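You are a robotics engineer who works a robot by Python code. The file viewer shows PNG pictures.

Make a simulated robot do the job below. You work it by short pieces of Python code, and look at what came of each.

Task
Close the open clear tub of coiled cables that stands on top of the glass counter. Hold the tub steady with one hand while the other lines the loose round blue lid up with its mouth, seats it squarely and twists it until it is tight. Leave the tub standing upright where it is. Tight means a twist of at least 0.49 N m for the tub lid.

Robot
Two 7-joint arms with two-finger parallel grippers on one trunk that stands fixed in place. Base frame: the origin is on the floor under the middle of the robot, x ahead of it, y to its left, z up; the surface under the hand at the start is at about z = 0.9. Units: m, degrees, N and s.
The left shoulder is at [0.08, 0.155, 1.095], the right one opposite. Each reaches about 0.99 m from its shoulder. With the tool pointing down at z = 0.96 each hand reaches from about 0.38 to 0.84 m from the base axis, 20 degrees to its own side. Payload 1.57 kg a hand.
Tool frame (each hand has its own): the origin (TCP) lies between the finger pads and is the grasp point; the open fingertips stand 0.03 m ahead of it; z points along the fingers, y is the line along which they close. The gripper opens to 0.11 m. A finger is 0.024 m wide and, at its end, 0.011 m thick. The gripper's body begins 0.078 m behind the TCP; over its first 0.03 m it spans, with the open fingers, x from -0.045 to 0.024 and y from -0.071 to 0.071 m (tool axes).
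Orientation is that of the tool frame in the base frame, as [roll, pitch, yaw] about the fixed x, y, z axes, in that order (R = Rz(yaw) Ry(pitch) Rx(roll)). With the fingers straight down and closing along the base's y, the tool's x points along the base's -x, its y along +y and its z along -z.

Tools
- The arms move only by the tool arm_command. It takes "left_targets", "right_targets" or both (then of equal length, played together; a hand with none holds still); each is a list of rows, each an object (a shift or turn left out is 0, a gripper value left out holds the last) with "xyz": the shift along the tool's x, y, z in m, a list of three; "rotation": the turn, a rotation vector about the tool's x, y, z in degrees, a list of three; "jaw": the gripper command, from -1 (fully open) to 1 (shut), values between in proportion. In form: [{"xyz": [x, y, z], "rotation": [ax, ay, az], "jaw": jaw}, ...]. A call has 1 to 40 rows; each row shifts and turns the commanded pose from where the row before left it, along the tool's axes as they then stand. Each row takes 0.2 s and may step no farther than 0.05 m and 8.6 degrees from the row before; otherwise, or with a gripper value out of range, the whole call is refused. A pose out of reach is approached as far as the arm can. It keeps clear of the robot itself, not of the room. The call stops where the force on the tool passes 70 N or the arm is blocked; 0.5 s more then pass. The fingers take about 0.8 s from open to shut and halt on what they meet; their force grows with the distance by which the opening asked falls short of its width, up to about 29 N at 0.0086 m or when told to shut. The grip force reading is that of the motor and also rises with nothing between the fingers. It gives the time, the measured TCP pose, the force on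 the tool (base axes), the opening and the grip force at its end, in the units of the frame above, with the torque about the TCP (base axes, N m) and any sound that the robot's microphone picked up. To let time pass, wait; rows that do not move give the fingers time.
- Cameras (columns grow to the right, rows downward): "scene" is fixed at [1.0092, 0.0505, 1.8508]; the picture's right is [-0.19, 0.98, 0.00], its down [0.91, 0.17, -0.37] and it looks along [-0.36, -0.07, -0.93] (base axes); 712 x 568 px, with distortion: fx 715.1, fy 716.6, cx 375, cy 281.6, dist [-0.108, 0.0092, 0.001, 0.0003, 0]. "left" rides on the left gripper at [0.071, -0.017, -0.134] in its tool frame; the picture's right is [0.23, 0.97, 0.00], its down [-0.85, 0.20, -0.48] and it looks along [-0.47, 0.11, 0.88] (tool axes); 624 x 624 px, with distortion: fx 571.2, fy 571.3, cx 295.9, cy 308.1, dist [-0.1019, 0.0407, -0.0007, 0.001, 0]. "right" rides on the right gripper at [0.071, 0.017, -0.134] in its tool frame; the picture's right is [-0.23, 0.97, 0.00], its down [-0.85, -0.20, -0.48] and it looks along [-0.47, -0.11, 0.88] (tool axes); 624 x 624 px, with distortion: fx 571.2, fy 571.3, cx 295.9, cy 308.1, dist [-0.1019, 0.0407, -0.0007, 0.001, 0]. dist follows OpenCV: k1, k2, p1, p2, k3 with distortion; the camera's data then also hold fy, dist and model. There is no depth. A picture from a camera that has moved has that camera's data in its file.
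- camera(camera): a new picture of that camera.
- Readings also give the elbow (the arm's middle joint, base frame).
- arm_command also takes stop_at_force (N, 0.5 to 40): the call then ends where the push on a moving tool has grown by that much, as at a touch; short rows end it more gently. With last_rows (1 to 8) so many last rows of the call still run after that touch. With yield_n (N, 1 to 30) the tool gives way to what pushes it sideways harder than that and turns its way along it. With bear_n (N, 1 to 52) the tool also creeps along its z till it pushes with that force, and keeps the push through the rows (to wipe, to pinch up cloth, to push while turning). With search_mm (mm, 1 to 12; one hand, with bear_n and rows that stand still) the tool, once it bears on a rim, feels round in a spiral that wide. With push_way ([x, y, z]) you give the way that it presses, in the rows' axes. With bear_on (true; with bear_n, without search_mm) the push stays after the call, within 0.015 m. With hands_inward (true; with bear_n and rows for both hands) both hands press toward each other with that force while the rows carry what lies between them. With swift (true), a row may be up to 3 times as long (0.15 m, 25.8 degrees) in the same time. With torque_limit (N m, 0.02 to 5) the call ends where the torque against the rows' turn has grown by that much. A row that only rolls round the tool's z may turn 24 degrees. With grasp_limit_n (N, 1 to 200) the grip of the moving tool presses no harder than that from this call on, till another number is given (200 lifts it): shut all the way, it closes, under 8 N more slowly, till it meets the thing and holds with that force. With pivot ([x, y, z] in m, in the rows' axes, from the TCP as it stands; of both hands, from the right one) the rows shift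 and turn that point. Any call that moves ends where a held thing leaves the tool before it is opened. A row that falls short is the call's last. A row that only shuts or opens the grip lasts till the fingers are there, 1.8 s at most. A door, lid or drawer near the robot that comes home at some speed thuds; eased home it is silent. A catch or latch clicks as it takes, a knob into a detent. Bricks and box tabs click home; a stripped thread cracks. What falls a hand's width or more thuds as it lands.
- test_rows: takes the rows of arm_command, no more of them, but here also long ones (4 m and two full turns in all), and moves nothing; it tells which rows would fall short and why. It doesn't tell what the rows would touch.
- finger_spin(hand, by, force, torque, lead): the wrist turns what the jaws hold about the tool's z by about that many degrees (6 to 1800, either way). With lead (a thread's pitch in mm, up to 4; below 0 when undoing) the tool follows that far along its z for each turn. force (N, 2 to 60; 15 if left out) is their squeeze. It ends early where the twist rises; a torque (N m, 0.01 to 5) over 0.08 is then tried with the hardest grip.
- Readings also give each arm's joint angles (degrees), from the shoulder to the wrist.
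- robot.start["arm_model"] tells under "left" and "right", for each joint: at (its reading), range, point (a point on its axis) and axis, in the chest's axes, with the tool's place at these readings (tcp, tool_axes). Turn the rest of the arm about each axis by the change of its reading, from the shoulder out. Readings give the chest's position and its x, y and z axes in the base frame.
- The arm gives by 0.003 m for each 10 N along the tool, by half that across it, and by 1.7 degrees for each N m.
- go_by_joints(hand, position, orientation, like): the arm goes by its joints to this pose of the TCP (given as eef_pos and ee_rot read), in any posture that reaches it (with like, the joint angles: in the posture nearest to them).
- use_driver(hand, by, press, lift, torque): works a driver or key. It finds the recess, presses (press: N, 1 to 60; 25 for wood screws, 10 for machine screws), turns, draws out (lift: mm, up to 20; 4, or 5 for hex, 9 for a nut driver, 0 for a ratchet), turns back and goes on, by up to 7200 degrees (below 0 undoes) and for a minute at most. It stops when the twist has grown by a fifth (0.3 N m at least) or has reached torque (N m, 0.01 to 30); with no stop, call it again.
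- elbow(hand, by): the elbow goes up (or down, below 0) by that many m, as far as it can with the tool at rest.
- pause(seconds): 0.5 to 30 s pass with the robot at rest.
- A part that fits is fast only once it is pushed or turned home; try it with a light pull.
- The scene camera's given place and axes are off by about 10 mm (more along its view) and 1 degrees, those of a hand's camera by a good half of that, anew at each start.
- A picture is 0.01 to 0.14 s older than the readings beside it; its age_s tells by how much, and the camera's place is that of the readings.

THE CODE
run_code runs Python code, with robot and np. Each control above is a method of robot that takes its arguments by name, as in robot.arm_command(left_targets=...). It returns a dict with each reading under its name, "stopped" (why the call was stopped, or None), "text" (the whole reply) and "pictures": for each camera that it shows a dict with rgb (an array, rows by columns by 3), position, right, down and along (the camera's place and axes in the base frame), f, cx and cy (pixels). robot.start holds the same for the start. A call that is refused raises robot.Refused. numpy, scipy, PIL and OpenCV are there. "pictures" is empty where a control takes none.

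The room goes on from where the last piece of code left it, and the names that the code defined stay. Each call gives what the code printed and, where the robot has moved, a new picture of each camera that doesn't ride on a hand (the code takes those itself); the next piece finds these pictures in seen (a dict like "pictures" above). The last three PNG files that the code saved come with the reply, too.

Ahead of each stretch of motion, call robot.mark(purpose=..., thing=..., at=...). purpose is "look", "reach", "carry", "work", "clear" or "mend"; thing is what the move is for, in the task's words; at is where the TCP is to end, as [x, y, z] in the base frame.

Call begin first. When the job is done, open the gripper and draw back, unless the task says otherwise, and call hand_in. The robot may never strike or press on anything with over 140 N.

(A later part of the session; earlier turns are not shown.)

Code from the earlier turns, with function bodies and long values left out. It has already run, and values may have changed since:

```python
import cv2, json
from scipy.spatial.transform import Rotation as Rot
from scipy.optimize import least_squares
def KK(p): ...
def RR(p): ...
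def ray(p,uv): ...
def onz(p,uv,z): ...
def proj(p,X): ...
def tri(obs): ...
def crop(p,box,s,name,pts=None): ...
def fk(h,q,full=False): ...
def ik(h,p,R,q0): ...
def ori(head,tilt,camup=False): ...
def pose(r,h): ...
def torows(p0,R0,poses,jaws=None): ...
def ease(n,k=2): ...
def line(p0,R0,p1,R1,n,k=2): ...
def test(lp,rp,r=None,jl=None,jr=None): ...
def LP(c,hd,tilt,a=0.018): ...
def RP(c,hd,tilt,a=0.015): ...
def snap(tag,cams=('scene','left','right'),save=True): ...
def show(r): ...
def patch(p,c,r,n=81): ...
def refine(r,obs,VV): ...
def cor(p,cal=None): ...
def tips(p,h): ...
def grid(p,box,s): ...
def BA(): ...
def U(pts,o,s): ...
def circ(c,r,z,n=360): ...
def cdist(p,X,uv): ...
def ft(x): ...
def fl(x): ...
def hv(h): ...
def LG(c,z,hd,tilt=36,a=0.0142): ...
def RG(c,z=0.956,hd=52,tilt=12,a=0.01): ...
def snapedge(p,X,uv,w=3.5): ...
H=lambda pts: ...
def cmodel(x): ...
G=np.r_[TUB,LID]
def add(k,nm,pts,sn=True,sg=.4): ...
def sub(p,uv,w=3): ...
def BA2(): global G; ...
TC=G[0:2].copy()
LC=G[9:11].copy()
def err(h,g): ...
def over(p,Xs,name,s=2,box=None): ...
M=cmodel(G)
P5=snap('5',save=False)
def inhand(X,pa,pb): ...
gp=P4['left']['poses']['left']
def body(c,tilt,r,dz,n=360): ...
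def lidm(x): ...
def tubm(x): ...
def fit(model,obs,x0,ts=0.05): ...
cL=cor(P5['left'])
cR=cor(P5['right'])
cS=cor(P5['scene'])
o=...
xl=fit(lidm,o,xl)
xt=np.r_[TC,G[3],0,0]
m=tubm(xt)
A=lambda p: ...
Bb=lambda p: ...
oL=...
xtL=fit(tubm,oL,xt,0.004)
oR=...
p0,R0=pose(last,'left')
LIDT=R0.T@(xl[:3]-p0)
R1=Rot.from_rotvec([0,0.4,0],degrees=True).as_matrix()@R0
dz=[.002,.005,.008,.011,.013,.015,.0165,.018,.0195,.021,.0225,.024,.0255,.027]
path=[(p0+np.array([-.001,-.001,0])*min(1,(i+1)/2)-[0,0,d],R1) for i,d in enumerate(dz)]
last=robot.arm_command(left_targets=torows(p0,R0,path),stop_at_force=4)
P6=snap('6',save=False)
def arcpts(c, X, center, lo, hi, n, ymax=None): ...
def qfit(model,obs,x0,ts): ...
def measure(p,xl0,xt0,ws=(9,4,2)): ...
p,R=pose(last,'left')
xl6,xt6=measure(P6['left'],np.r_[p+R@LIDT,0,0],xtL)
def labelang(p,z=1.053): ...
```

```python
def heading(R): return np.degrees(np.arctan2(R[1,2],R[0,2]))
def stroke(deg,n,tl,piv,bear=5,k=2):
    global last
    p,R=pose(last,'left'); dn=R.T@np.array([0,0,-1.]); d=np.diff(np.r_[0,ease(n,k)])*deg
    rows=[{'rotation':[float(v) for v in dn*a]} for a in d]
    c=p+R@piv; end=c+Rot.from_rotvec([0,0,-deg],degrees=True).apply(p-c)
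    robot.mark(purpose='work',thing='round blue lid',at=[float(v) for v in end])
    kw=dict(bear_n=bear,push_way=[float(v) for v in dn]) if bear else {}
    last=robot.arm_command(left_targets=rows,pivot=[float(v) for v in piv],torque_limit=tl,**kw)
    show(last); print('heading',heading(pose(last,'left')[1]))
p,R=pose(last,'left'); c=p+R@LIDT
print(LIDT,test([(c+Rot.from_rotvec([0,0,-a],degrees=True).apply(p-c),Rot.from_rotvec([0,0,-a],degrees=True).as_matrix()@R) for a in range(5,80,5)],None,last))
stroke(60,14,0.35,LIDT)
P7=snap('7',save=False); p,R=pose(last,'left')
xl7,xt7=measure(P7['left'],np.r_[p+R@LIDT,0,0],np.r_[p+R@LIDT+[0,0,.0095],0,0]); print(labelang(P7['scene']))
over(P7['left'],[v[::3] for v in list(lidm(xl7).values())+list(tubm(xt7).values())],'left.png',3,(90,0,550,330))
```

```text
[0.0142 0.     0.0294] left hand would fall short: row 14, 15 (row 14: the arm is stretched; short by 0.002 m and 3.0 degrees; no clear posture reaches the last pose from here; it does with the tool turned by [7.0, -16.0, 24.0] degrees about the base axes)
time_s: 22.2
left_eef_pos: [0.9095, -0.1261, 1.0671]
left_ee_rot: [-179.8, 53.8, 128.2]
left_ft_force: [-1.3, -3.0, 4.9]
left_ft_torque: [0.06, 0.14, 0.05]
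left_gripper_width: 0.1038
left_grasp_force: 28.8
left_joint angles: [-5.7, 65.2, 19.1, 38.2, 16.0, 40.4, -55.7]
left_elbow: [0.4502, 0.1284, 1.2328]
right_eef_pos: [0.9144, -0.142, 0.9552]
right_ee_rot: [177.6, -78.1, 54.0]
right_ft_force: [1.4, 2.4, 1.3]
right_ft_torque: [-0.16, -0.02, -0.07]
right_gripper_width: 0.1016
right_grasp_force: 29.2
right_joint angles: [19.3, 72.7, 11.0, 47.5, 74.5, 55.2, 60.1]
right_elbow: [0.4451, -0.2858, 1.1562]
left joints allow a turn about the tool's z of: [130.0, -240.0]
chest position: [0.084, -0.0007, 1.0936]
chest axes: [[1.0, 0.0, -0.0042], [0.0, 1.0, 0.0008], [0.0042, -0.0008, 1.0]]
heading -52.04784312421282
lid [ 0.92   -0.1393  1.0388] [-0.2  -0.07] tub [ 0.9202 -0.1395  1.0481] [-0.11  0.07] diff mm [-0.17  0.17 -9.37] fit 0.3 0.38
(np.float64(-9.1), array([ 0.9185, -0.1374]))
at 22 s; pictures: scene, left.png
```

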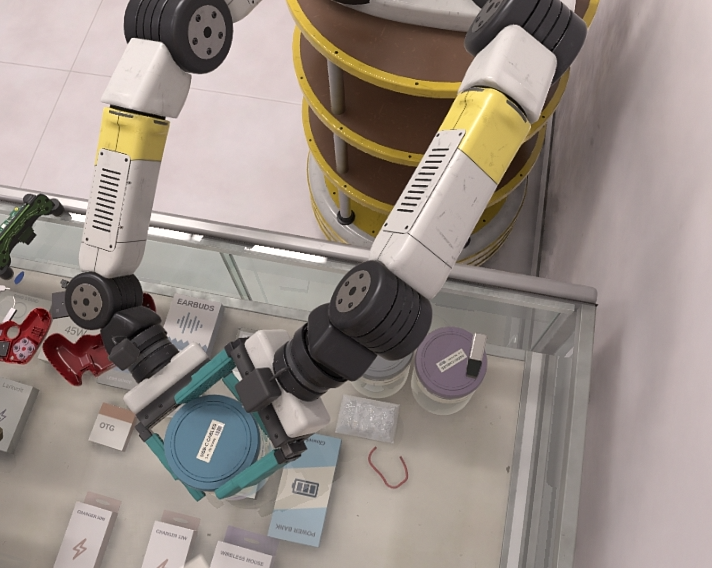

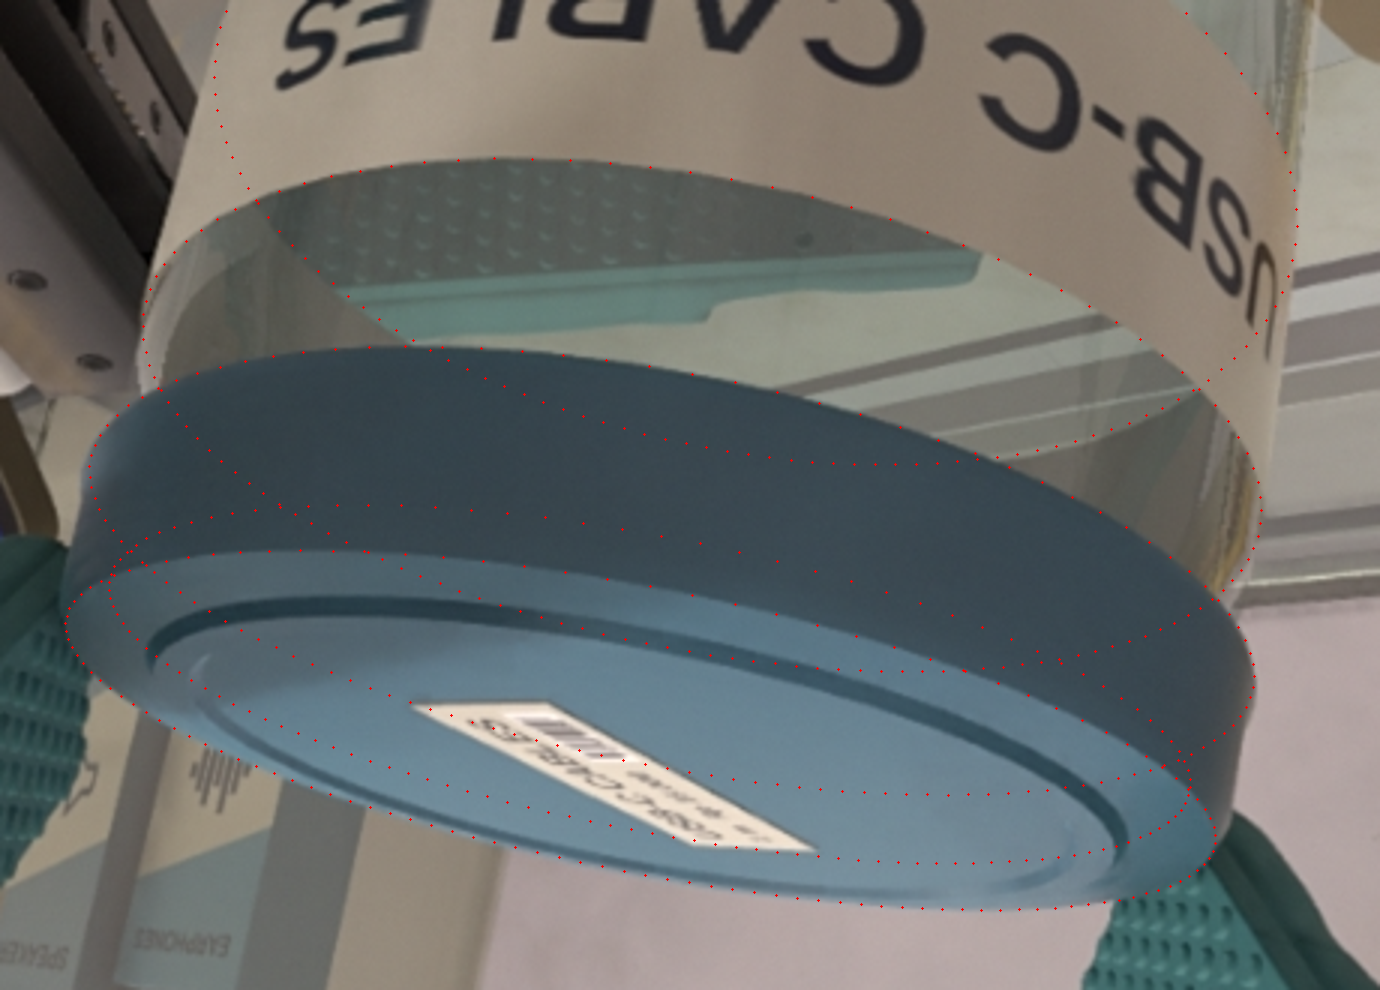

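```python
def regrip(deg,piv,shift=(0,0,0),close=True):
    global last
    p,R=pose(last,'left'); c=p+R@piv
    fr=[0,.02,.09,.21,.35,.5,.65,.79,.91,.98,1,1,1]; fr=np.array([0,.02,.10,.225,.3625,.5,.6375,.775,.90,.98,1,1,1])
    back=[.007,.015,.020,.022,.022,.022,.022,.022,.021,.017,.010,.004,0]
    path=[]
    for f_,b_ in zip(fr,back):
        Q=Rot.from_rotvec([0,0,deg*f_],degrees=True).as_matrix(); path.append((c+Q@(p-c)-b_*(Q@R)[:,2]+np.array(shift)*f_,Q@R))
    rows=[{'jaw':-1}]+torows(p,R,path)
    robot.mark(purpose='reach',thing='round blue lid',at=[float(v) for v in path[-1][0]])
    last=robot.arm_command(left_targets=rows)
    print('open',last['stopped'],last['left_eef_pos'],last['left_ee_rot'],last['left_ft_force'],last['left_gripper_width'])
    if close and last['stopped'] is None and np.linalg.norm(last['left_ft_force'])<4:
        last=robot.arm_command(left_targets=[{'jaw':1},{},{}]); show(last)
def check(tag,depth):
    Pn=snap(tag,save=False); p,R=pose(last,'left')
    a,b=measure(Pn['left'],np.r_[p+R@LIDT,0,0],np.r_[p+R@LIDT+[0,0,depth],0,0]); print('label',labelang(Pn['scene']),'lid in tool',R.T@(a[:3]-p))
    over(Pn['left'],[v[::3] for v in list(lidm(a).values())+list(tubm(b).values())],'left.png',2,(90,0,550,330)); return Pn
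regrip(60,LIDT,shift=(0,0,0.0005))
P8=check('8',.0095)
```

```text
open None [0.903, -0.1387, 1.066] [179.7, 53.6, -172.3] [0.0, -0.8, -0.3] 0.11
time_s: 28.2
left_eef_pos: [0.9031, -0.1391, 1.0661]
left_ee_rot: [179.7, 54.2, -172.5]
left_ft_force: [1.7, -1.3, -0.4]
left_mean force: [1.33, -1.41, 0.17]
left_ft_torque: [-0.03, -0.06, -0.01]
left_gripper_width: 0.1062
left_grasp_force: 29.4
left_joint angles: [-46.9, 72.8, -59.0, 46.6, 20.4, 32.1, 32.8]
left_elbow: [0.3616, -0.0836, 1.2294]
right_eef_pos: [0.9136, -0.1431, 0.9562]
right_ee_rot: [177.6, -78.4, 54.3]
right_ft_force: [-2.2, 2.8, 1.7]
right_mean force: [-0.88, 1.08, 1.13]
right_ft_torque: [0.01, -0.16, -0.02]
right_gripper_width: 0.1016
right_grasp_force: 28.7
right_joint angles: [19.4, 72.7, 11.2, 47.6, 74.6, 55.4, 59.7]
right_elbow: [0.447, -0.2842, 1.1557]
left joints allow a turn about the tool's z of: [240.0, -150.0]
chest position: [0.0855, -0.0019, 1.0938]
chest axes: [[1.0, 0.0, -0.0043], [0.0, 1.0, 0.0014], [0.0043, -0.0014, 1.0]]
lid [ 0.9188 -0.1361  1.0371] [-0.07 -0.11] tub [ 0.9188 -0.1361  1.0467] [-0.14 -0.17] diff mm [ 0.07  0.02 -9.62] fit 0.22 0.28
label (np.float64(-8.2), array([ 0.9181, -0.1376])) lid in tool [0.0142 0.0007 0.0299]
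at 28 s; pictures: scene, left.png
```

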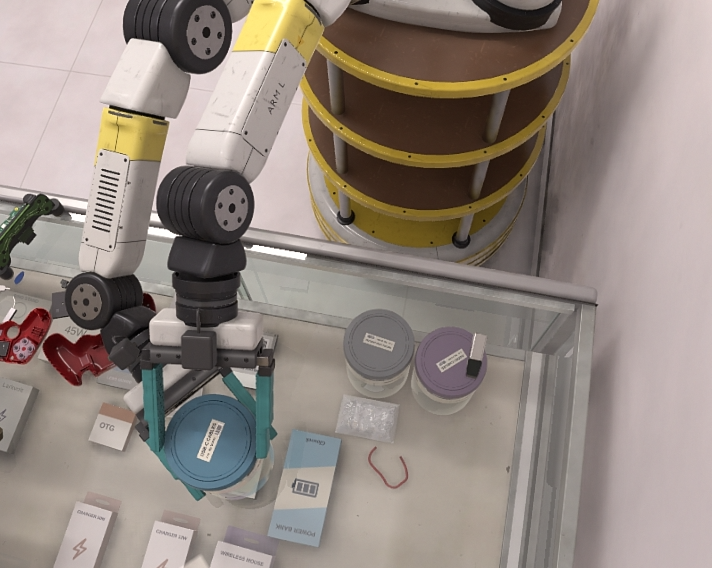

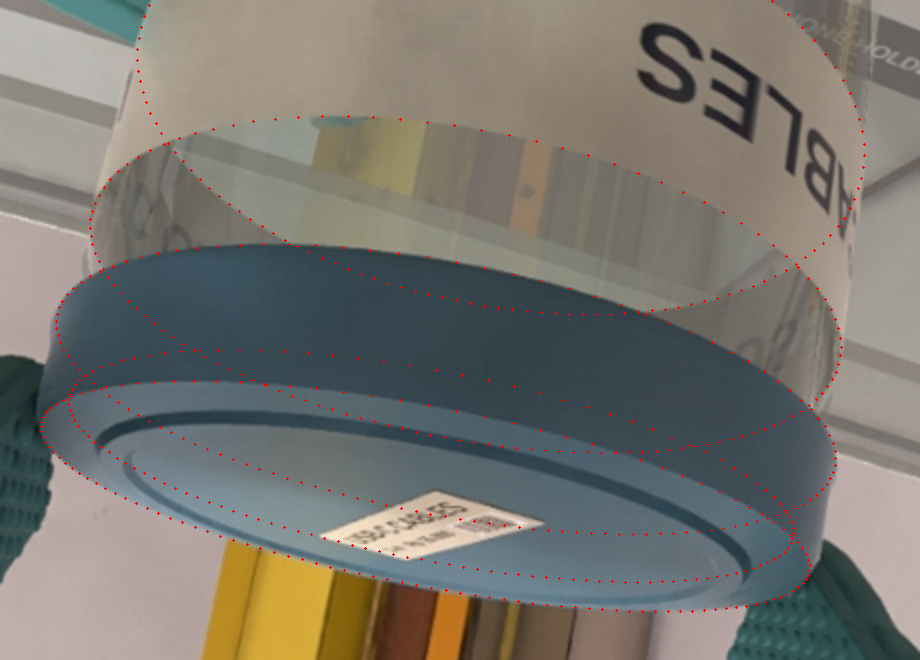

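```python
PIV=np.array([0.0146,0.0003,0.029])
stroke(60,14,0.35,PIV)
P9=check('9',.010)
```

```text
time_s: 31.5
left_eef_pos: [0.9098, -0.1248, 1.0662]
left_ee_rot: [-180.0, 54.5, 128.1]
left_ft_force: [0.5, -4.4, 6.2]
left_ft_torque: [0.01, -0.07, 0.1]
left_gripper_width: 0.1062
left_grasp_force: 28.6
left_joint angles: [-4.7, 64.8, 20.5, 40.1, 15.9, 38.7, -56.6]
left_elbow: [0.4481, 0.1339, 1.2324]
right_eef_pos: [0.914, -0.1421, 0.9554]
right_ee_rot: [176.9, -78.2, 54.8]
right_ft_force: [-0.7, 2.3, 1.6]
right_ft_torque: [-0.18, -0.11, -0.08]
right_gripper_width: 0.1016
right_grasp_force: 29.3
right_joint angles: [19.3, 72.6, 11.1, 47.7, 74.5, 55.1, 59.8]
right_elbow: [0.4477, -0.2849, 1.1565]
left joints allow a turn about the tool's z of: [130.0, -240.0]
chest position: [0.0845, 0.0003, 1.0957]
chest axes: [[1.0, 0.0001, -0.0041], [-0.0001, 1.0, 0.0007], [0.0041, -0.0007, 1.0]]
heading -51.90000000000001
lid [ 0.9201 -0.1377  1.035 ] [-0.44  0.09] tub [ 0.9199 -0.1375  1.0455] [-0.61  0.05] diff mm [  0.16  -0.17 -10.47] fit 0.24 0.31
label (np.float64(-67.5), array([ 0.9179, -0.1361])) lid in tool [0.0158 0.0002 0.0315]
at 31 s; pictures: scene, left.png
```

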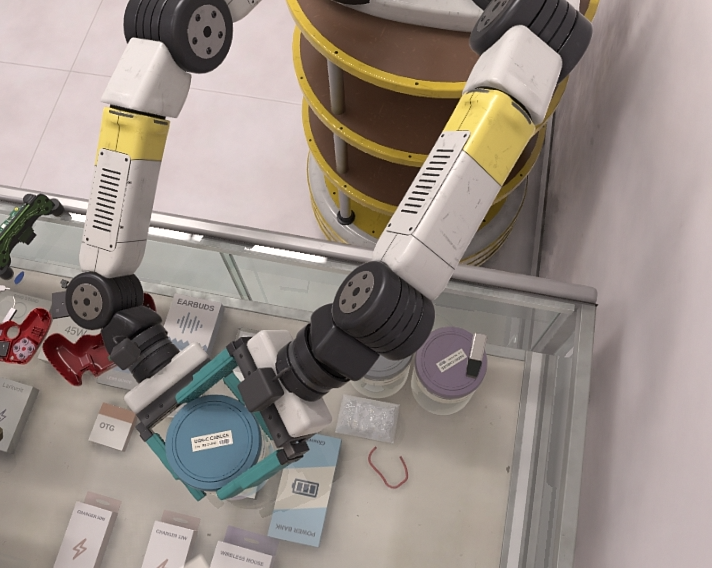

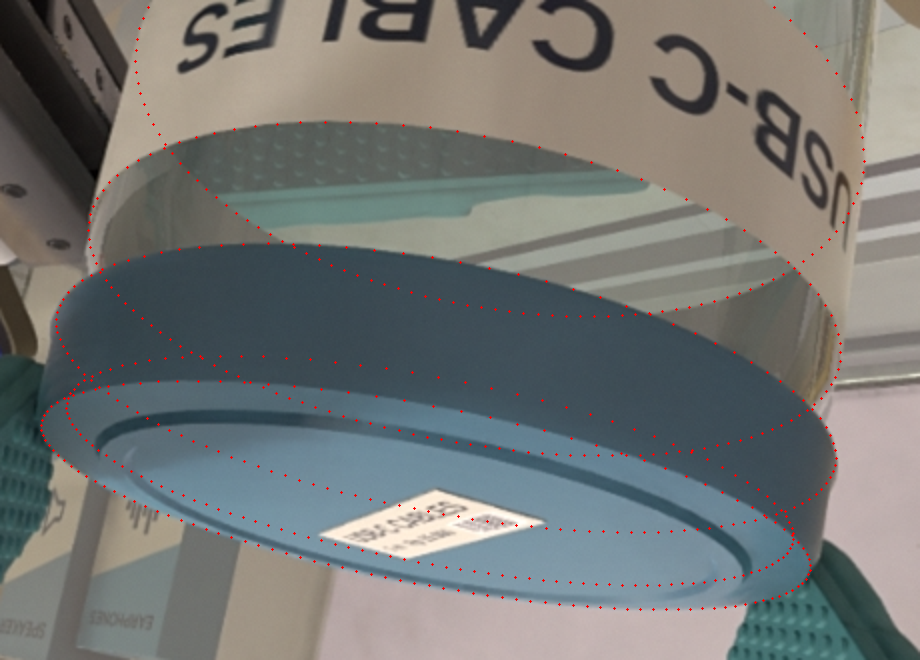

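```python
regrip(60,PIV,shift=(0.0003,-0.0003,0.0003))
P10=check('10',.0103)
PIV=np.array([0.0153,0.0003,0.028])
if last['stopped'] is None and 0.102<last['left_gripper_width']<0.1085:
    stroke(60,14,0.35,PIV,bear=4)
    P11=check('11',.011)
```

```text
open None [0.9037, -0.1388, 1.0621] [179.4, 54.4, -172.4] [-0.1, 0.7, -0.4] 0.1102
time_s: 37.0
left_eef_pos: [0.9042, -0.1393, 1.0619]
left_ee_rot: [179.4, 54.4, -172.4]
left_ft_force: [2.5, -1.1, 0.2]
left_mean force: [1.18, -0.59, 0.19]
left_ft_torque: [-0.03, -0.08, 0.0]
left_gripper_width: 0.1047
left_grasp_force: 29.0
left_joint angles: [-47.3, 73.7, -60.5, 46.6, 21.7, 32.1, 33.0]
left_elbow: [0.3651, -0.0848, 1.2274]
right_eef_pos: [0.9139, -0.1431, 0.9555]
right_ee_rot: [177.7, -78.7, 54.1]
right_ft_force: [-2.2, 0.7, 1.1]
right_mean force: [-0.91, 0.83, 1.26]
right_ft_torque: [0.04, -0.16, 0.01]
right_gripper_width: 0.1016
right_grasp_force: 29.2
right_joint angles: [19.5, 72.8, 11.3, 47.6, 74.6, 55.4, 59.7]
right_elbow: [0.4473, -0.2887, 1.1552]
left joints allow a turn about the tool's z of: [240.0, -150.0]
chest position: [0.0853, -0.0024, 1.0944]
chest axes: [[1.0, 0.0, -0.0044], [0.0, 1.0, 0.0014], [0.0044, -0.0014, 1.0]]
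lid [ 0.924  -0.1366  1.0308] [-1.37 -0.12] tub [ 0.9206 -0.1374  1.0448] [ 1.09 -0.05] diff mm [  3.42   0.77 -14.02] fit 1.91 2.84
label (np.float64(-59.7), array([ 0.9181, -0.1381])) lid in tool [ 0.0136 -0.0003  0.0343]
time_s: 40.1
left_eef_pos: [0.9091, -0.1259, 1.0629]
left_ee_rot: [179.2, 54.7, 127.8]
left_ft_force: [1.4, -2.8, 4.8]
left_ft_torque: [0.08, -0.09, 0.04]
left_gripper_width: 0.1047
left_grasp_force: 29.0
left_joint angles: [-4.7, 64.4, 20.4, 41.5, 16.2, 37.1, -57.2]
left_elbow: [0.4469, 0.1347, 1.239]
right_eef_pos: [0.9136, -0.1426, 0.9556]
right_ee_rot: [177.6, -78.1, 54.1]
right_ft_force: [-1.9, 2.0, 1.0]
right_ft_torque: [-0.12, 0.02, -0.04]
right_gripper_width: 0.1016
right_grasp_force: 28.3
right_joint angles: [19.4, 72.6, 11.1, 47.8, 74.5, 55.2, 60.0]
right_elbow: [0.4443, -0.289, 1.1574]
left joints allow a turn about the tool's z of: [130.0, -240.0]
chest position: [0.0837, 0.0001, 1.0944]
chest axes: [[1.0, 0.0001, -0.0044], [-0.0001, 1.0, 0.0007], [0.0044, -0.0007, 1.0]]
heading -51.21980505538589
lid [ 0.9187 -0.1385  1.0354] [-0.28 -0.05] tub [ 0.9186 -0.1384  1.0463] [-0.31 -0.06] diff mm [  0.1   -0.12 -10.9 ] fit 0.25 0.28
label (np.float64(60.8), array([ 0.9178, -0.137 ])) lid in tool [ 0.0133 -0.0005  0.0289]
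at 40 s; pictures: scene, left.png
```

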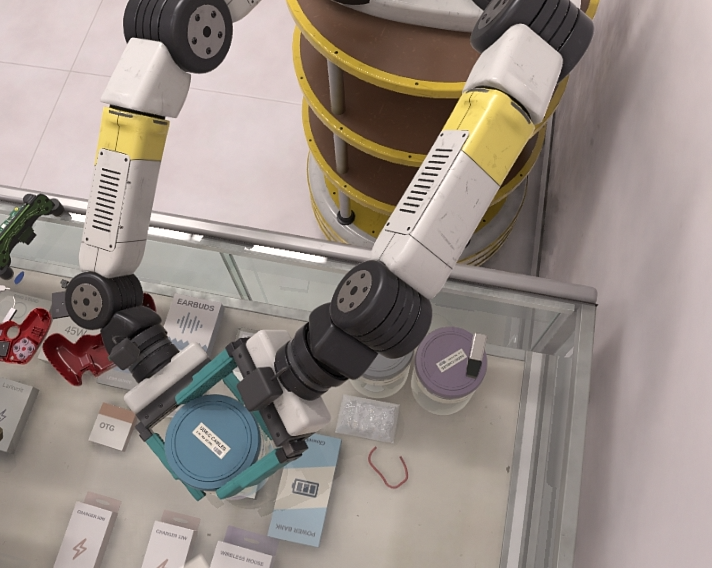

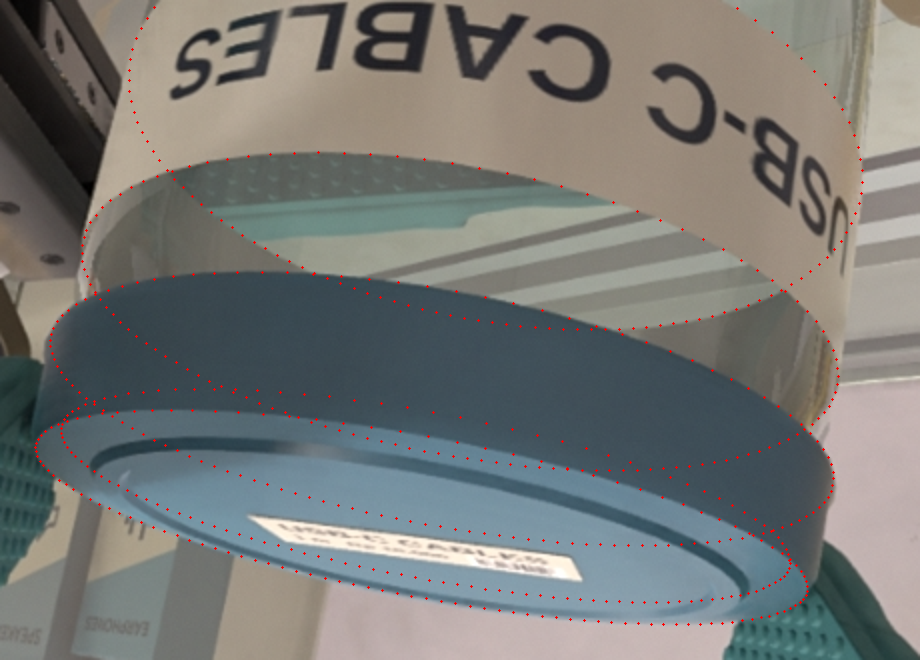

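```python
def check(tag,depth):
    Pn=snap(tag,save=False); p,R=pose(last,'left'); t0=np.array([.919,-.1378,1.0463])
    a,b=measure(Pn['left'],np.r_[t0-[0,0,depth],0,0],np.r_[t0,0,0],(12,6,3,2)); print('label',labelang(Pn['scene']),'lid in tool',R.T@(a[:3]-p))
    over(Pn['left'],[v[::3] for v in list(lidm(a).values())+list(tubm(b).values())],'left.png',2,(90,0,550,330)); return Pn
regrip(60,PIV,shift=(0,0,0.0035))
P12=check('12',.0109)
if last['stopped'] is None and 0.102<last['left_gripper_width']<0.1085:
    stroke(60,16,0.35,PIV,bear=4)
    P13=check('13',.0115)
```

```text
open None [0.9031, -0.1404, 1.0636] [179.0, 54.1, -172.9] [0.5, -0.1, 0.9] 0.1101
time_s: 45.2
left_eef_pos: [0.9043, -0.1393, 1.0638]
left_ee_rot: [178.9, 53.9, -173.1]
left_ft_force: [0.5, -1.8, -0.5]
left_mean force: [0.49, -0.84, -0.03]
left_ft_torque: [-0.05, 0.03, -0.01]
left_gripper_width: 0.1058
left_grasp_force: 29.3
left_joint angles: [-47.1, 73.8, -60.8, 46.1, 22.7, 32.9, 31.9]
left_elbow: [0.363, -0.0871, 1.2278]
right_eef_pos: [0.9132, -0.1431, 0.956]
right_ee_rot: [178.4, -78.3, 53.6]
right_ft_force: [-0.2, 2.7, 2.7]
right_mean force: [-1.0, 1.1, 1.56]
right_ft_torque: [-0.03, 0.0, 0.0]
right_gripper_width: 0.1016
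right_grasp_force: 29.2
right_joint angles: [19.3, 72.9, 11.0, 47.1, 74.3, 55.5, 60.4]
right_elbow: [0.4458, -0.2861, 1.1551]
left joints allow a turn about the tool's z of: [240.0, -150.0]
chest position: [0.0832, -0.001, 1.0939]
chest axes: [[1.0, 0.0, -0.0044], [0.0, 1.0, 0.0014], [0.0044, -0.0014, 1.0]]
lid [ 0.9194 -0.1373  1.0371] [-0.09  0.06] tub [ 0.9192 -0.1373  1.0481] [-0.12 -0.12] diff mm [  0.22   0.08 -11.04] fit 0.26 0.26
label (np.float64(61.1), array([ 0.9189, -0.1375])) lid in tool [ 0.0126 -0.0003  0.0281]
time_s: 48.8
left_eef_pos: [0.9072, -0.1273, 1.0622]
left_ee_rot: [178.7, 54.4, 127.3]
left_ft_force: [-0.7, -1.5, 3.4]
left_ft_torque: [-0.2, 0.02, 0.11]
left_gripper_width: 0.1058
left_grasp_force: 29.5
left_joint angles: [-5.1, 64.3, 19.7, 41.6, 16.4, 37.1, -57.2]
left_elbow: [0.447, 0.1301, 1.2376]
right_eef_pos: [0.9131, -0.1431, 0.9559]
right_ee_rot: [178.3, -78.0, 53.4]
right_ft_force: [-1.3, 0.7, 1.2]
right_ft_torque: [-0.06, 0.06, -0.04]
right_gripper_width: 0.1016
right_grasp_force: 28.9
right_joint angles: [19.3, 72.7, 10.9, 47.4, 74.3, 55.3, 60.4]
right_elbow: [0.4461, -0.286, 1.1559]
left joints allow a turn about the tool's z of: [130.0, -240.0]
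chest position: [0.085, -0.0018, 1.0947]
chest axes: [[1.0, 0.0001, -0.0044], [-0.0001, 1.0, 0.0007], [0.0044, -0.0007, 1.0]]
heading -51.10132275046683
lid [ 0.9203 -0.1387  1.0361] [0.03 0.01] tub [ 0.9202 -0.1386  1.0478] [-0.12 -0.08] diff mm [  0.11  -0.09 -11.67] fit 0.25 0.28
label (np.float64(1.4), array([ 0.9186, -0.1378])) lid in tool [0.0113 0.0029 0.0291]
at 49 s; pictures: scene, left.png
```

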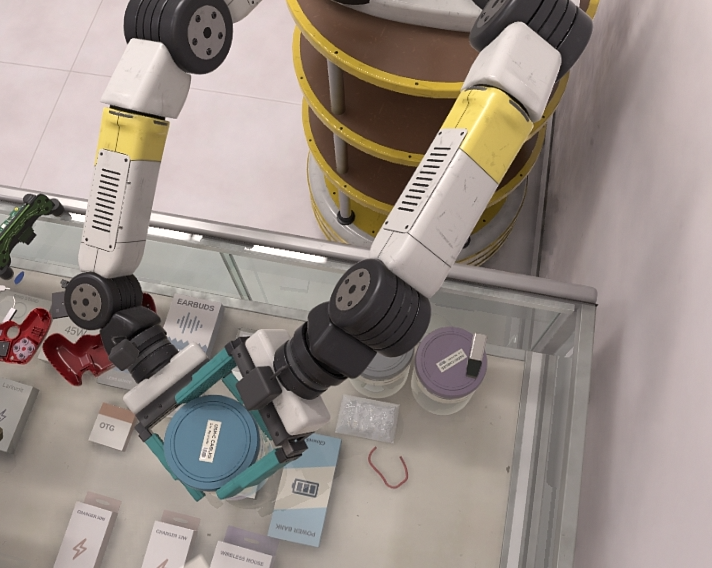

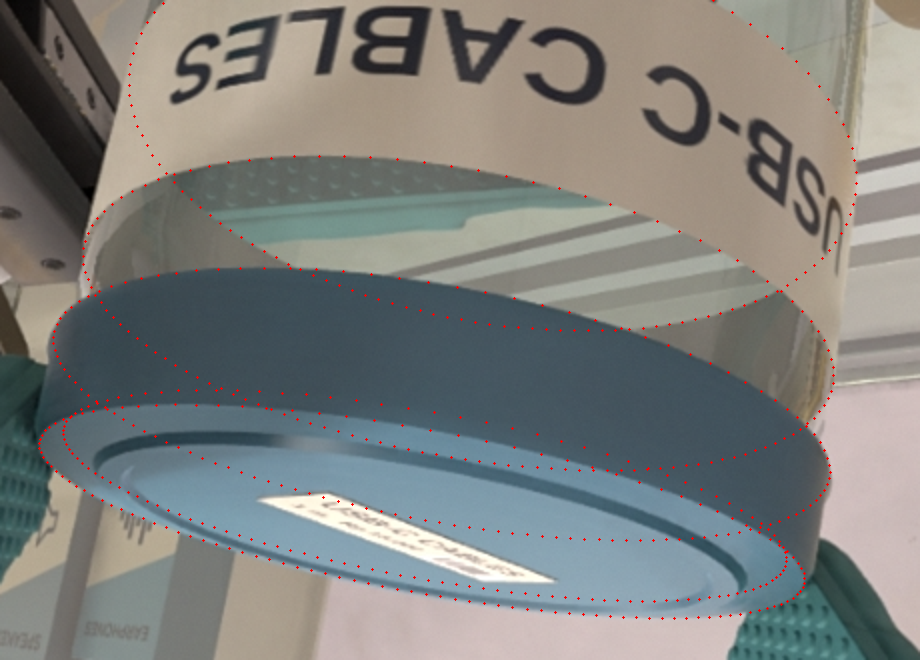

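```python
def regrip(deg,piv,shift=(0,0,0),close=True):
    global last
    p,R=pose(last,'left'); c=p+R@piv
    fix=Rot.from_matrix(R.T@ori(heading(R),36)).as_rotvec()*0.8
    fr=np.array([0,.02,.10,.225,.3625,.5,.6375,.775,.90,.98,1,1,1]); back=[.007,.015,.020,.023,.023,.023,.023,.023,.022,.017,.010,.004,0]
    path=[]
    for f_,b_ in zip(fr,back):
        Q=Rot.from_rotvec([0,0,deg*f_],degrees=True).as_matrix()@R@Rot.from_rotvec(fix*f_).as_matrix(); path.append((c-Q@piv-b_*Q[:,2]+np.array(shift)*f_,Q))
    rows=[{'jaw':-1}]+torows(p,R,path)
    robot.mark(purpose='reach',thing='round blue lid',at=[float(v) for v in path[-1][0]])
    last=robot.arm_command(left_targets=rows)
    print('open',last['stopped'],last['left_eef_pos'],last['left_ee_rot'],last['left_ft_force'],last['left_gripper_width'])
    if close and last['stopped'] is None and np.linalg.norm(last['left_ft_force'])<4:
        last=robot.arm_command(left_targets=[{'jaw':1},{},{}]); show(last)
regrip(60,PIV,shift=(0,0,0.003))
P14=check('14',.0116)
if last['stopped'] is None and 0.102<last['left_gripper_width']<0.1085:
    stroke(60,26,0.4,PIV,bear=4)
    P15=check('15',.012)
```

```text
open None [0.9036, -0.1391, 1.0626] [179.3, 54.0, -171.8] [-0.4, -0.5, 0.0] 0.1101
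time_s: 53.6
left_eef_pos: [0.9041, -0.139, 1.0627]
left_ee_rot: [179.2, 53.9, -172.1]
left_ft_force: [2.7, -0.4, 1.1]
left_mean force: [1.12, -0.65, 0.15]
left_ft_torque: [-0.04, -0.06, -0.01]
left_gripper_width: 0.1054
left_grasp_force: 29.1
left_joint angles: [-47.1, 74.2, -61.4, 45.7, 23.0, 33.3, 32.7]
left_elbow: [0.3658, -0.0841, 1.2242]
right_eef_pos: [0.9129, -0.1423, 0.9572]
right_ee_rot: [178.0, -78.2, 53.8]
right_ft_force: [-3.1, 2.1, 2.3]
right_mean force: [-1.49, 0.93, 1.6]
right_ft_torque: [-0.09, -0.04, 0.01]
right_gripper_width: 0.1016
right_grasp_force: 29.4
right_joint angles: [19.4, 72.7, 11.2, 47.5, 74.4, 55.3, 60.1]
right_elbow: [0.4461, -0.286, 1.1559]
left joints allow a turn about the tool's z of: [240.0, -150.0]
chest position: [0.0836, -0.0013, 1.0936]
chest axes: [[1.0, 0.0, -0.0043], [0.0, 1.0, 0.0014], [0.0043, -0.0014, 1.0]]
lid [ 0.9187 -0.1357  1.0356] [ 0.05 -0.17] tub [ 0.9186 -0.1357  1.0471] [ 0.02 -0.24] diff mm [  0.15   0.05 -11.56] fit 0.45 0.23
label (np.float64(1.1), array([ 0.9184, -0.1372])) lid in tool [0.0131 0.0009 0.0281]
time_s: 57.0
left_eef_pos: [0.9057, -0.1333, 1.0621]
left_ee_rot: [179.4, 54.6, 165.4]
left_ft_force: [0.8, -1.4, 0.5]
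left_ft_torque: [0.0, 0.0, -0.07]
left_gripper_width: 0.1054
left_grasp_force: 29.2
left_joint angles: [-35.0, 58.7, -28.3, 59.7, 22.1, 14.1, -7.0]
left_elbow: [0.3803, -0.0013, 1.2976]
right_eef_pos: [0.9131, -0.1424, 0.9573]
right_ee_rot: [177.8, -78.2, 53.6]
right_ft_force: [-0.7, -0.3, 2.4]
right_ft_torque: [0.05, -0.01, 0.07]
right_gripper_width: 0.1016
right_grasp_force: 28.8
right_joint angles: [19.4, 72.5, 11.3, 48.1, 74.7, 54.8, 59.7]
right_elbow: [0.4433, -0.2873, 1.1564]
left joints allow a turn about the tool's z of: [220.0, -210.0]
chest position: [0.0836, -0.001, 1.0936]
chest axes: [[1.0, 0.0001, -0.0043], [-0.0001, 1.0, 0.0011], [0.0043, -0.0011, 1.0]]
stopped in row 11 (left hand): the torque grew by the amount asked; the commanded pose is now the measured one
heading -13.863932690129781
lid [ 0.9189 -0.1376  1.035 ] [-0.07  0.1 ] tub [ 0.9188 -0.1376  1.047 ] [-0.13 -0.16] diff mm [  0.1    0.04 -11.99] fit 0.27 0.37
label (np.float64(-21.4), array([ 0.9184, -0.1371])) lid in tool [ 0.0141 -0.0011  0.0269]
at 57 s; pictures: scene, left.png
```

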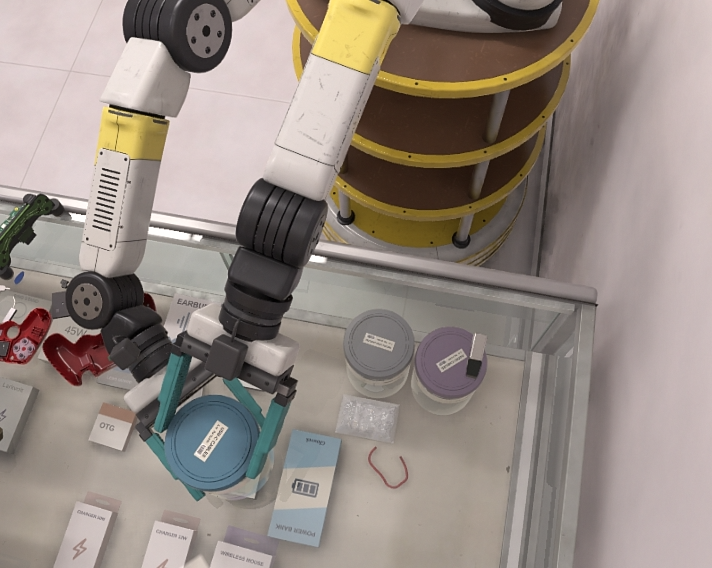

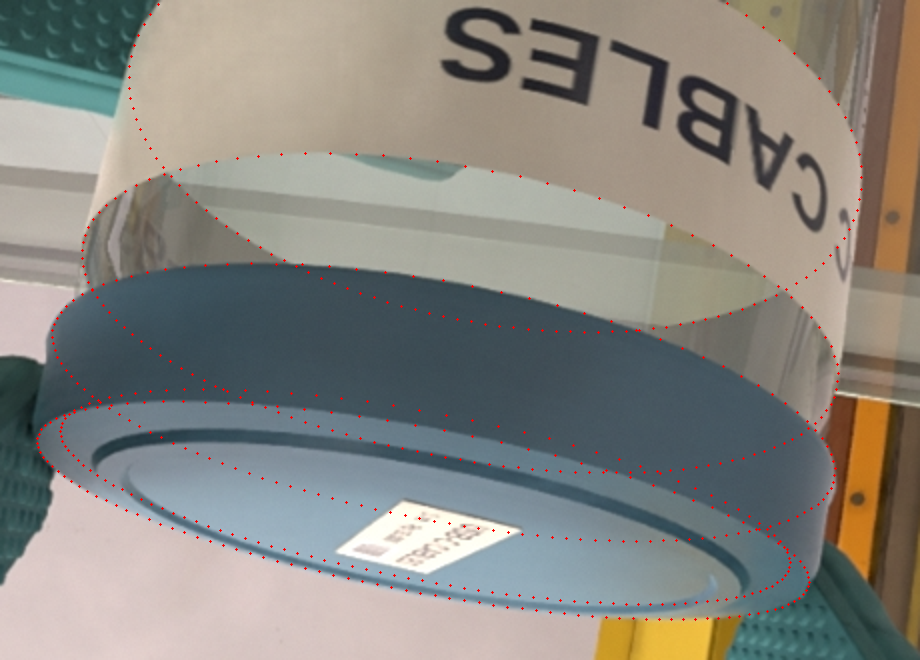

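```python
def axial(r):
    out=[]
    for h in('left','right'):
        p=np.array(r[h+'_eef_pos']); F=np.array(r.get(h+'_mean force',r[h+'_ft_force'])); d=p-np.array([.919,-.1375,0])
        out.append(round(r[h+'_ft_torque'][2]+d[0]*F[1]-d[1]*F[0],3))
    return out
def snug(deg,n,tl):
    global last
    p,R=pose(last,'left'); dn=R.T@np.array([0,0,-1.]); c=p+R@PIV
    robot.mark(purpose='work',thing='round blue lid',at=[float(v) for v in c+Rot.from_rotvec([0,0,-deg],degrees=True).apply(p-c)])
    last=robot.arm_command(left_targets=[{'rotation':[float(v) for v in dn*deg/n]}]*n+[{},{}],pivot=[float(v) for v in PIV],torque_limit=tl)
    show(last); print('axial',axial(last),'heading',heading(pose(last,'left')[1]))
snug(4,5,0.95)
P16=check('16',.012)
```

```text
time_s: 59.2
left_eef_pos: [0.9047, -0.1333, 1.0614]
left_ee_rot: [179.5, 54.8, 162.5]
left_ft_force: [2.2, -1.9, 0.9]
left_mean force: [1.98, -2.47, 1.04]
left_ft_torque: [0.0, 0.09, 0.45]
left_gripper_width: 0.1054
left_grasp_force: 29.3
left_joint angles: [-31.7, 57.4, -22.6, 60.3, 21.4, 13.2, -12.1]
left_elbow: [0.3861, 0.0139, 1.3016]
right_eef_pos: [0.9139, -0.1423, 0.9558]
right_ee_rot: [177.1, -78.2, 53.3]
right_ft_force: [-1.4, 1.0, 1.5]
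right_mean force: [-1.45, 1.12, 2.09]
right_ft_torque: [0.07, -0.28, -0.52]
right_gripper_width: 0.1016
right_grasp_force: 29.0
right_joint angles: [19.6, 71.8, 11.8, 49.8, 75.5, 53.4, 58.4]
right_elbow: [0.4439, -0.2884, 1.1615]
left joints allow a turn about the tool's z of: [220.0, -210.0]
chest position: [0.0836, -0.0011, 1.0936]
chest axes: [[1.0, 0.0, -0.0043], [0.0, 1.0, 0.0011], [0.0043, -0.0011, 1.0]]
axial [np.float64(0.477), np.float64(-0.533)] heading -16.888121145637157
lid [ 0.9194 -0.1365  1.035 ] [-0.28 -0.04] tub [ 0.9195 -0.1366  1.0468] [-0.32 -0.15] diff mm [ -0.06   0.02 -11.8 ] fit 0.25 0.32
label (np.float64(-24.4), array([ 0.9183, -0.1366])) lid in tool [0.0129 0.0011 0.0275]
at 59 s; pictures: scene, left.png
```

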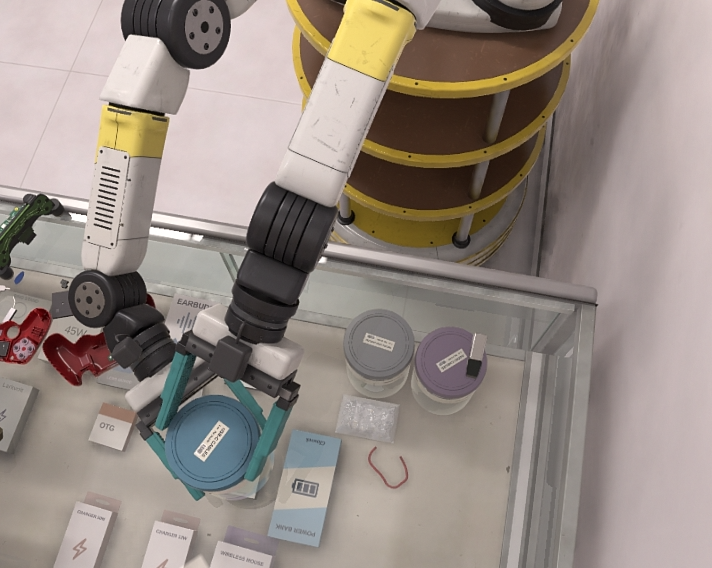

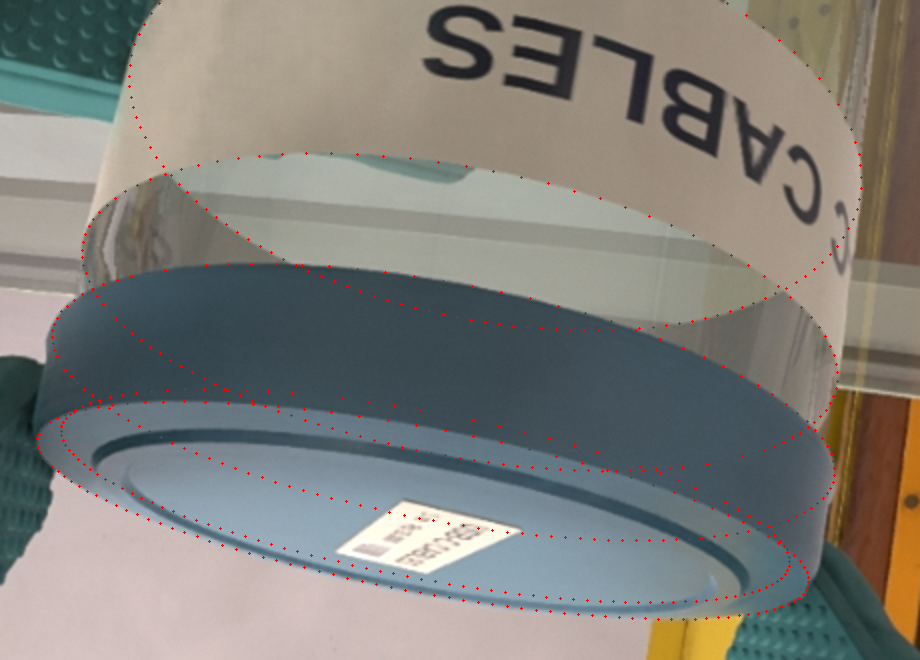

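```python
snug(5,6,0.45)
P17=check('17',.012)
```

```text
time_s: 61.7
left_eef_pos: [0.9043, -0.1316, 1.0625]
left_ee_rot: [179.6, 54.7, 157.7]
left_ft_force: [2.6, -1.8, 2.2]
left_mean force: [1.88, -2.46, 1.01]
left_ft_torque: [-0.07, -0.11, 0.68]
left_gripper_width: 0.1054
left_grasp_force: 29.0
left_joint angles: [-26.1, 55.9, -13.6, 60.5, 20.2, 12.8, -20.1]
left_elbow: [0.394, 0.0446, 1.3037]
right_eef_pos: [0.9138, -0.1421, 0.9558]
right_ee_rot: [176.9, -78.0, 53.4]
right_ft_force: [-2.5, 0.9, 2.7]
right_mean force: [-2.58, 1.47, 2.21]
right_ft_torque: [0.01, 0.04, -0.68]
right_gripper_width: 0.1016
right_grasp_force: 29.2
right_joint angles: [19.6, 71.6, 11.8, 50.2, 75.7, 53.1, 58.1]
right_elbow: [0.4448, -0.288, 1.1628]
left joints allow a turn about the tool's z of: [210.0, -220.0]
chest position: [0.0836, -0.001, 1.0936]
chest axes: [[1.0, 0.0, -0.0043], [0.0, 1.0, 0.0011], [0.0043, -0.0011, 1.0]]
axial [np.float64(0.705), np.float64(-0.7)] heading -21.809890553858146
lid [ 0.9194 -0.1371  1.0343] [-0.34 -0.24] tub [ 0.9193 -0.137   1.0463] [-0.38 -0.42] diff mm [  0.14  -0.11 -11.98] fit 0.25 0.26
label (np.float64(-29.2), array([ 0.9182, -0.1362])) lid in tool [0.0137 0.0004 0.0294]
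at 62 s; pictures: scene, left.png
```

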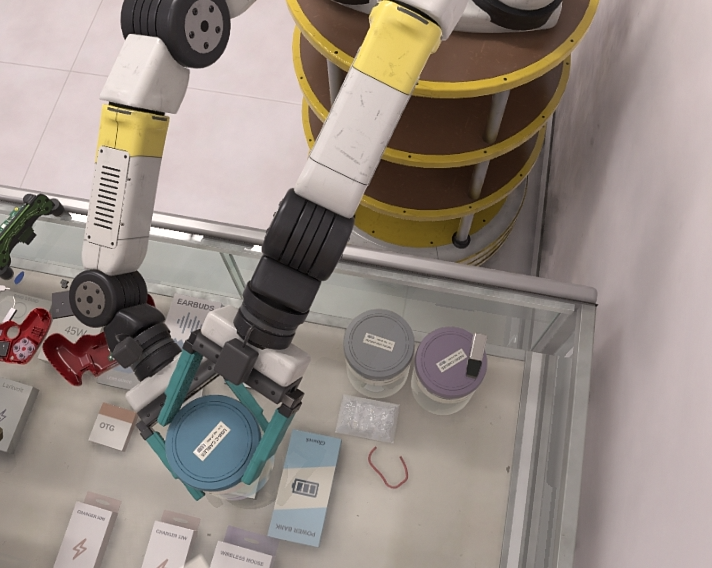

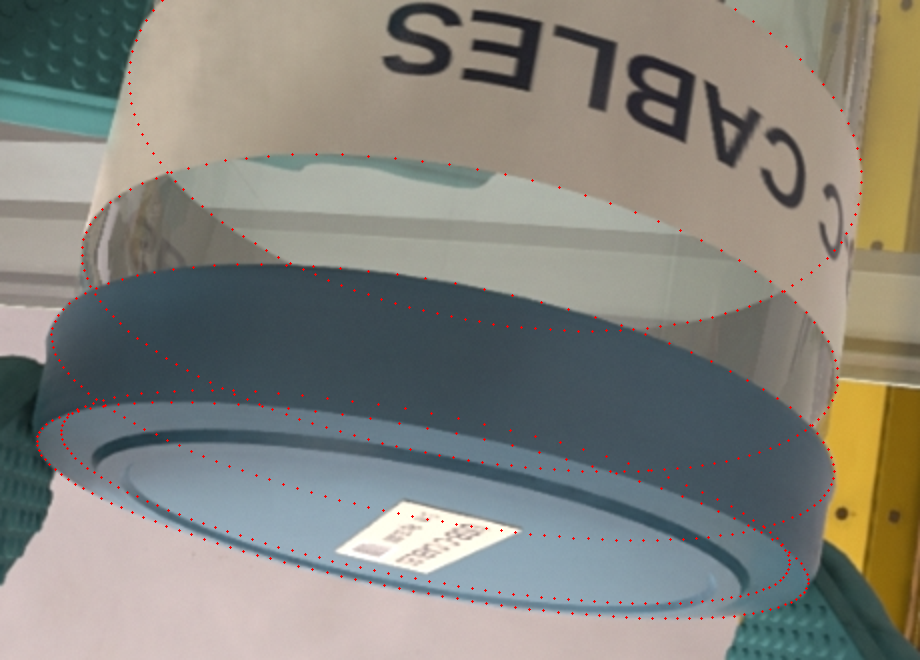

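```python
p,R=pose(last,'left')
bk=[.006,.016,.032,.055,.08,.105,.125,.135]; up=[0,0,.002,.008,.018,.03,.04,.045]
path=[(p-b*R[:,2]+[0,0,u],R) for b,u in zip(bk,up)]
robot.mark(purpose='clear',thing='round blue lid',at=[float(v) for v in path[-1][0]])
last=robot.arm_command(left_targets=[{'jaw':-1}]+torows(p,R,path)); show(last)
P18=snap('18',save=False); print(labelang(P18['scene']))
if last['stopped'] is None:
    p,R=pose(last,'right')
    bk=[.005,.014,.028,.046,.068,.09,.108,.118]; up=[0,0,0,.003,.012,.028,.044,.052]
    path=[(p-b*R[:,2]+[0,0,u],R) for b,u in zip(bk,up)]
    robot.mark(purpose='clear',thing='clear tub of coiled cables',at=[float(v) for v in path[-1][0]])
    last=robot.arm_command(right_targets=[{'jaw':-1}]+torows(p,R,path)); show(last)
    P19=snap('19'); print(labelang(P19['scene']))
    over(P19['right'],[M[k][::4] for k in('bt','bb','base')],'right.png')
```

```text
time_s: 64.5
left_eef_pos: [0.8051, -0.0887, 1.1861]
left_ee_rot: [179.5, 54.8, 156.7]
left_ft_force: [0.1, 0.2, 0.6]
left_ft_torque: [0.01, -0.02, 0.02]
left_gripper_width: 0.11
left_grasp_force: 0.0
left_joint angles: [-30.9, 32.6, -15.7, 82.6, 17.0, 14.3, -20.3]
left_elbow: [0.292, 0.0916, 1.4183]
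right_eef_pos: [0.9135, -0.142, 0.9556]
right_ee_rot: [178.3, -78.1, 52.8]
right_ft_force: [-0.1, -0.8, 0.2]
right_ft_torque: [0.07, 0.02, 0.0]
right_gripper_width: 0.1016
right_grasp_force: 29.0
right_joint angles: [19.5, 72.4, 11.4, 48.4, 74.8, 54.6, 59.5]
right_elbow: [0.4444, -0.2879, 1.1593]
left joints allow a turn about the tool's z of: [210.0, -230.0]
chest position: [0.0849, -0.0005, 1.0943]
chest axes: [[1.0, 0.0, -0.0041], [0.0, 1.0, 0.0009], [0.0041, -0.0009, 1.0]]
(np.float64(-28.2), array([ 0.918 , -0.1365]))
time_s: 67.6
left_eef_pos: [0.8051, -0.0888, 1.1861]
left_ee_rot: [179.5, 54.8, 156.7]
left_ft_force: [-0.1, -0.3, 0.4]
left_ft_torque: [0.01, 0.03, 0.02]
left_gripper_width: 0.11
left_grasp_force: 0.1
left_joint angles: [-30.8, 32.6, -15.7, 82.5, 17.0, 14.3, -20.3]
left_elbow: [0.2936, 0.0894, 1.4189]
right_eef_pos: [0.8401, -0.2321, 1.0315]
right_ee_rot: [177.0, -77.8, 54.3]
right_ft_force: [0.6, -1.0, -1.0]
right_ft_torque: [0.02, -0.01, 0.02]
right_gripper_width: 0.1102
right_grasp_force: 0.0
right_joint angles: [29.1, 56.5, 11.7, 66.7, 73.7, 60.0, 56.3]
right_elbow: [0.3882, -0.3448, 1.2515]
right joints allow a turn about the tool's z of: [110.0, -290.0]
chest position: [0.0847, -0.0007, 1.0944]
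chest axes: [[1.0, 0.0, -0.004], [0.0001, 1.0, 0.0011], [0.004, -0.0011, 1.0]]
(np.float64(-27.8), array([ 0.9182, -0.1364]))
at 68 s; pictures: scene, scene.png, left.png, right.png
```

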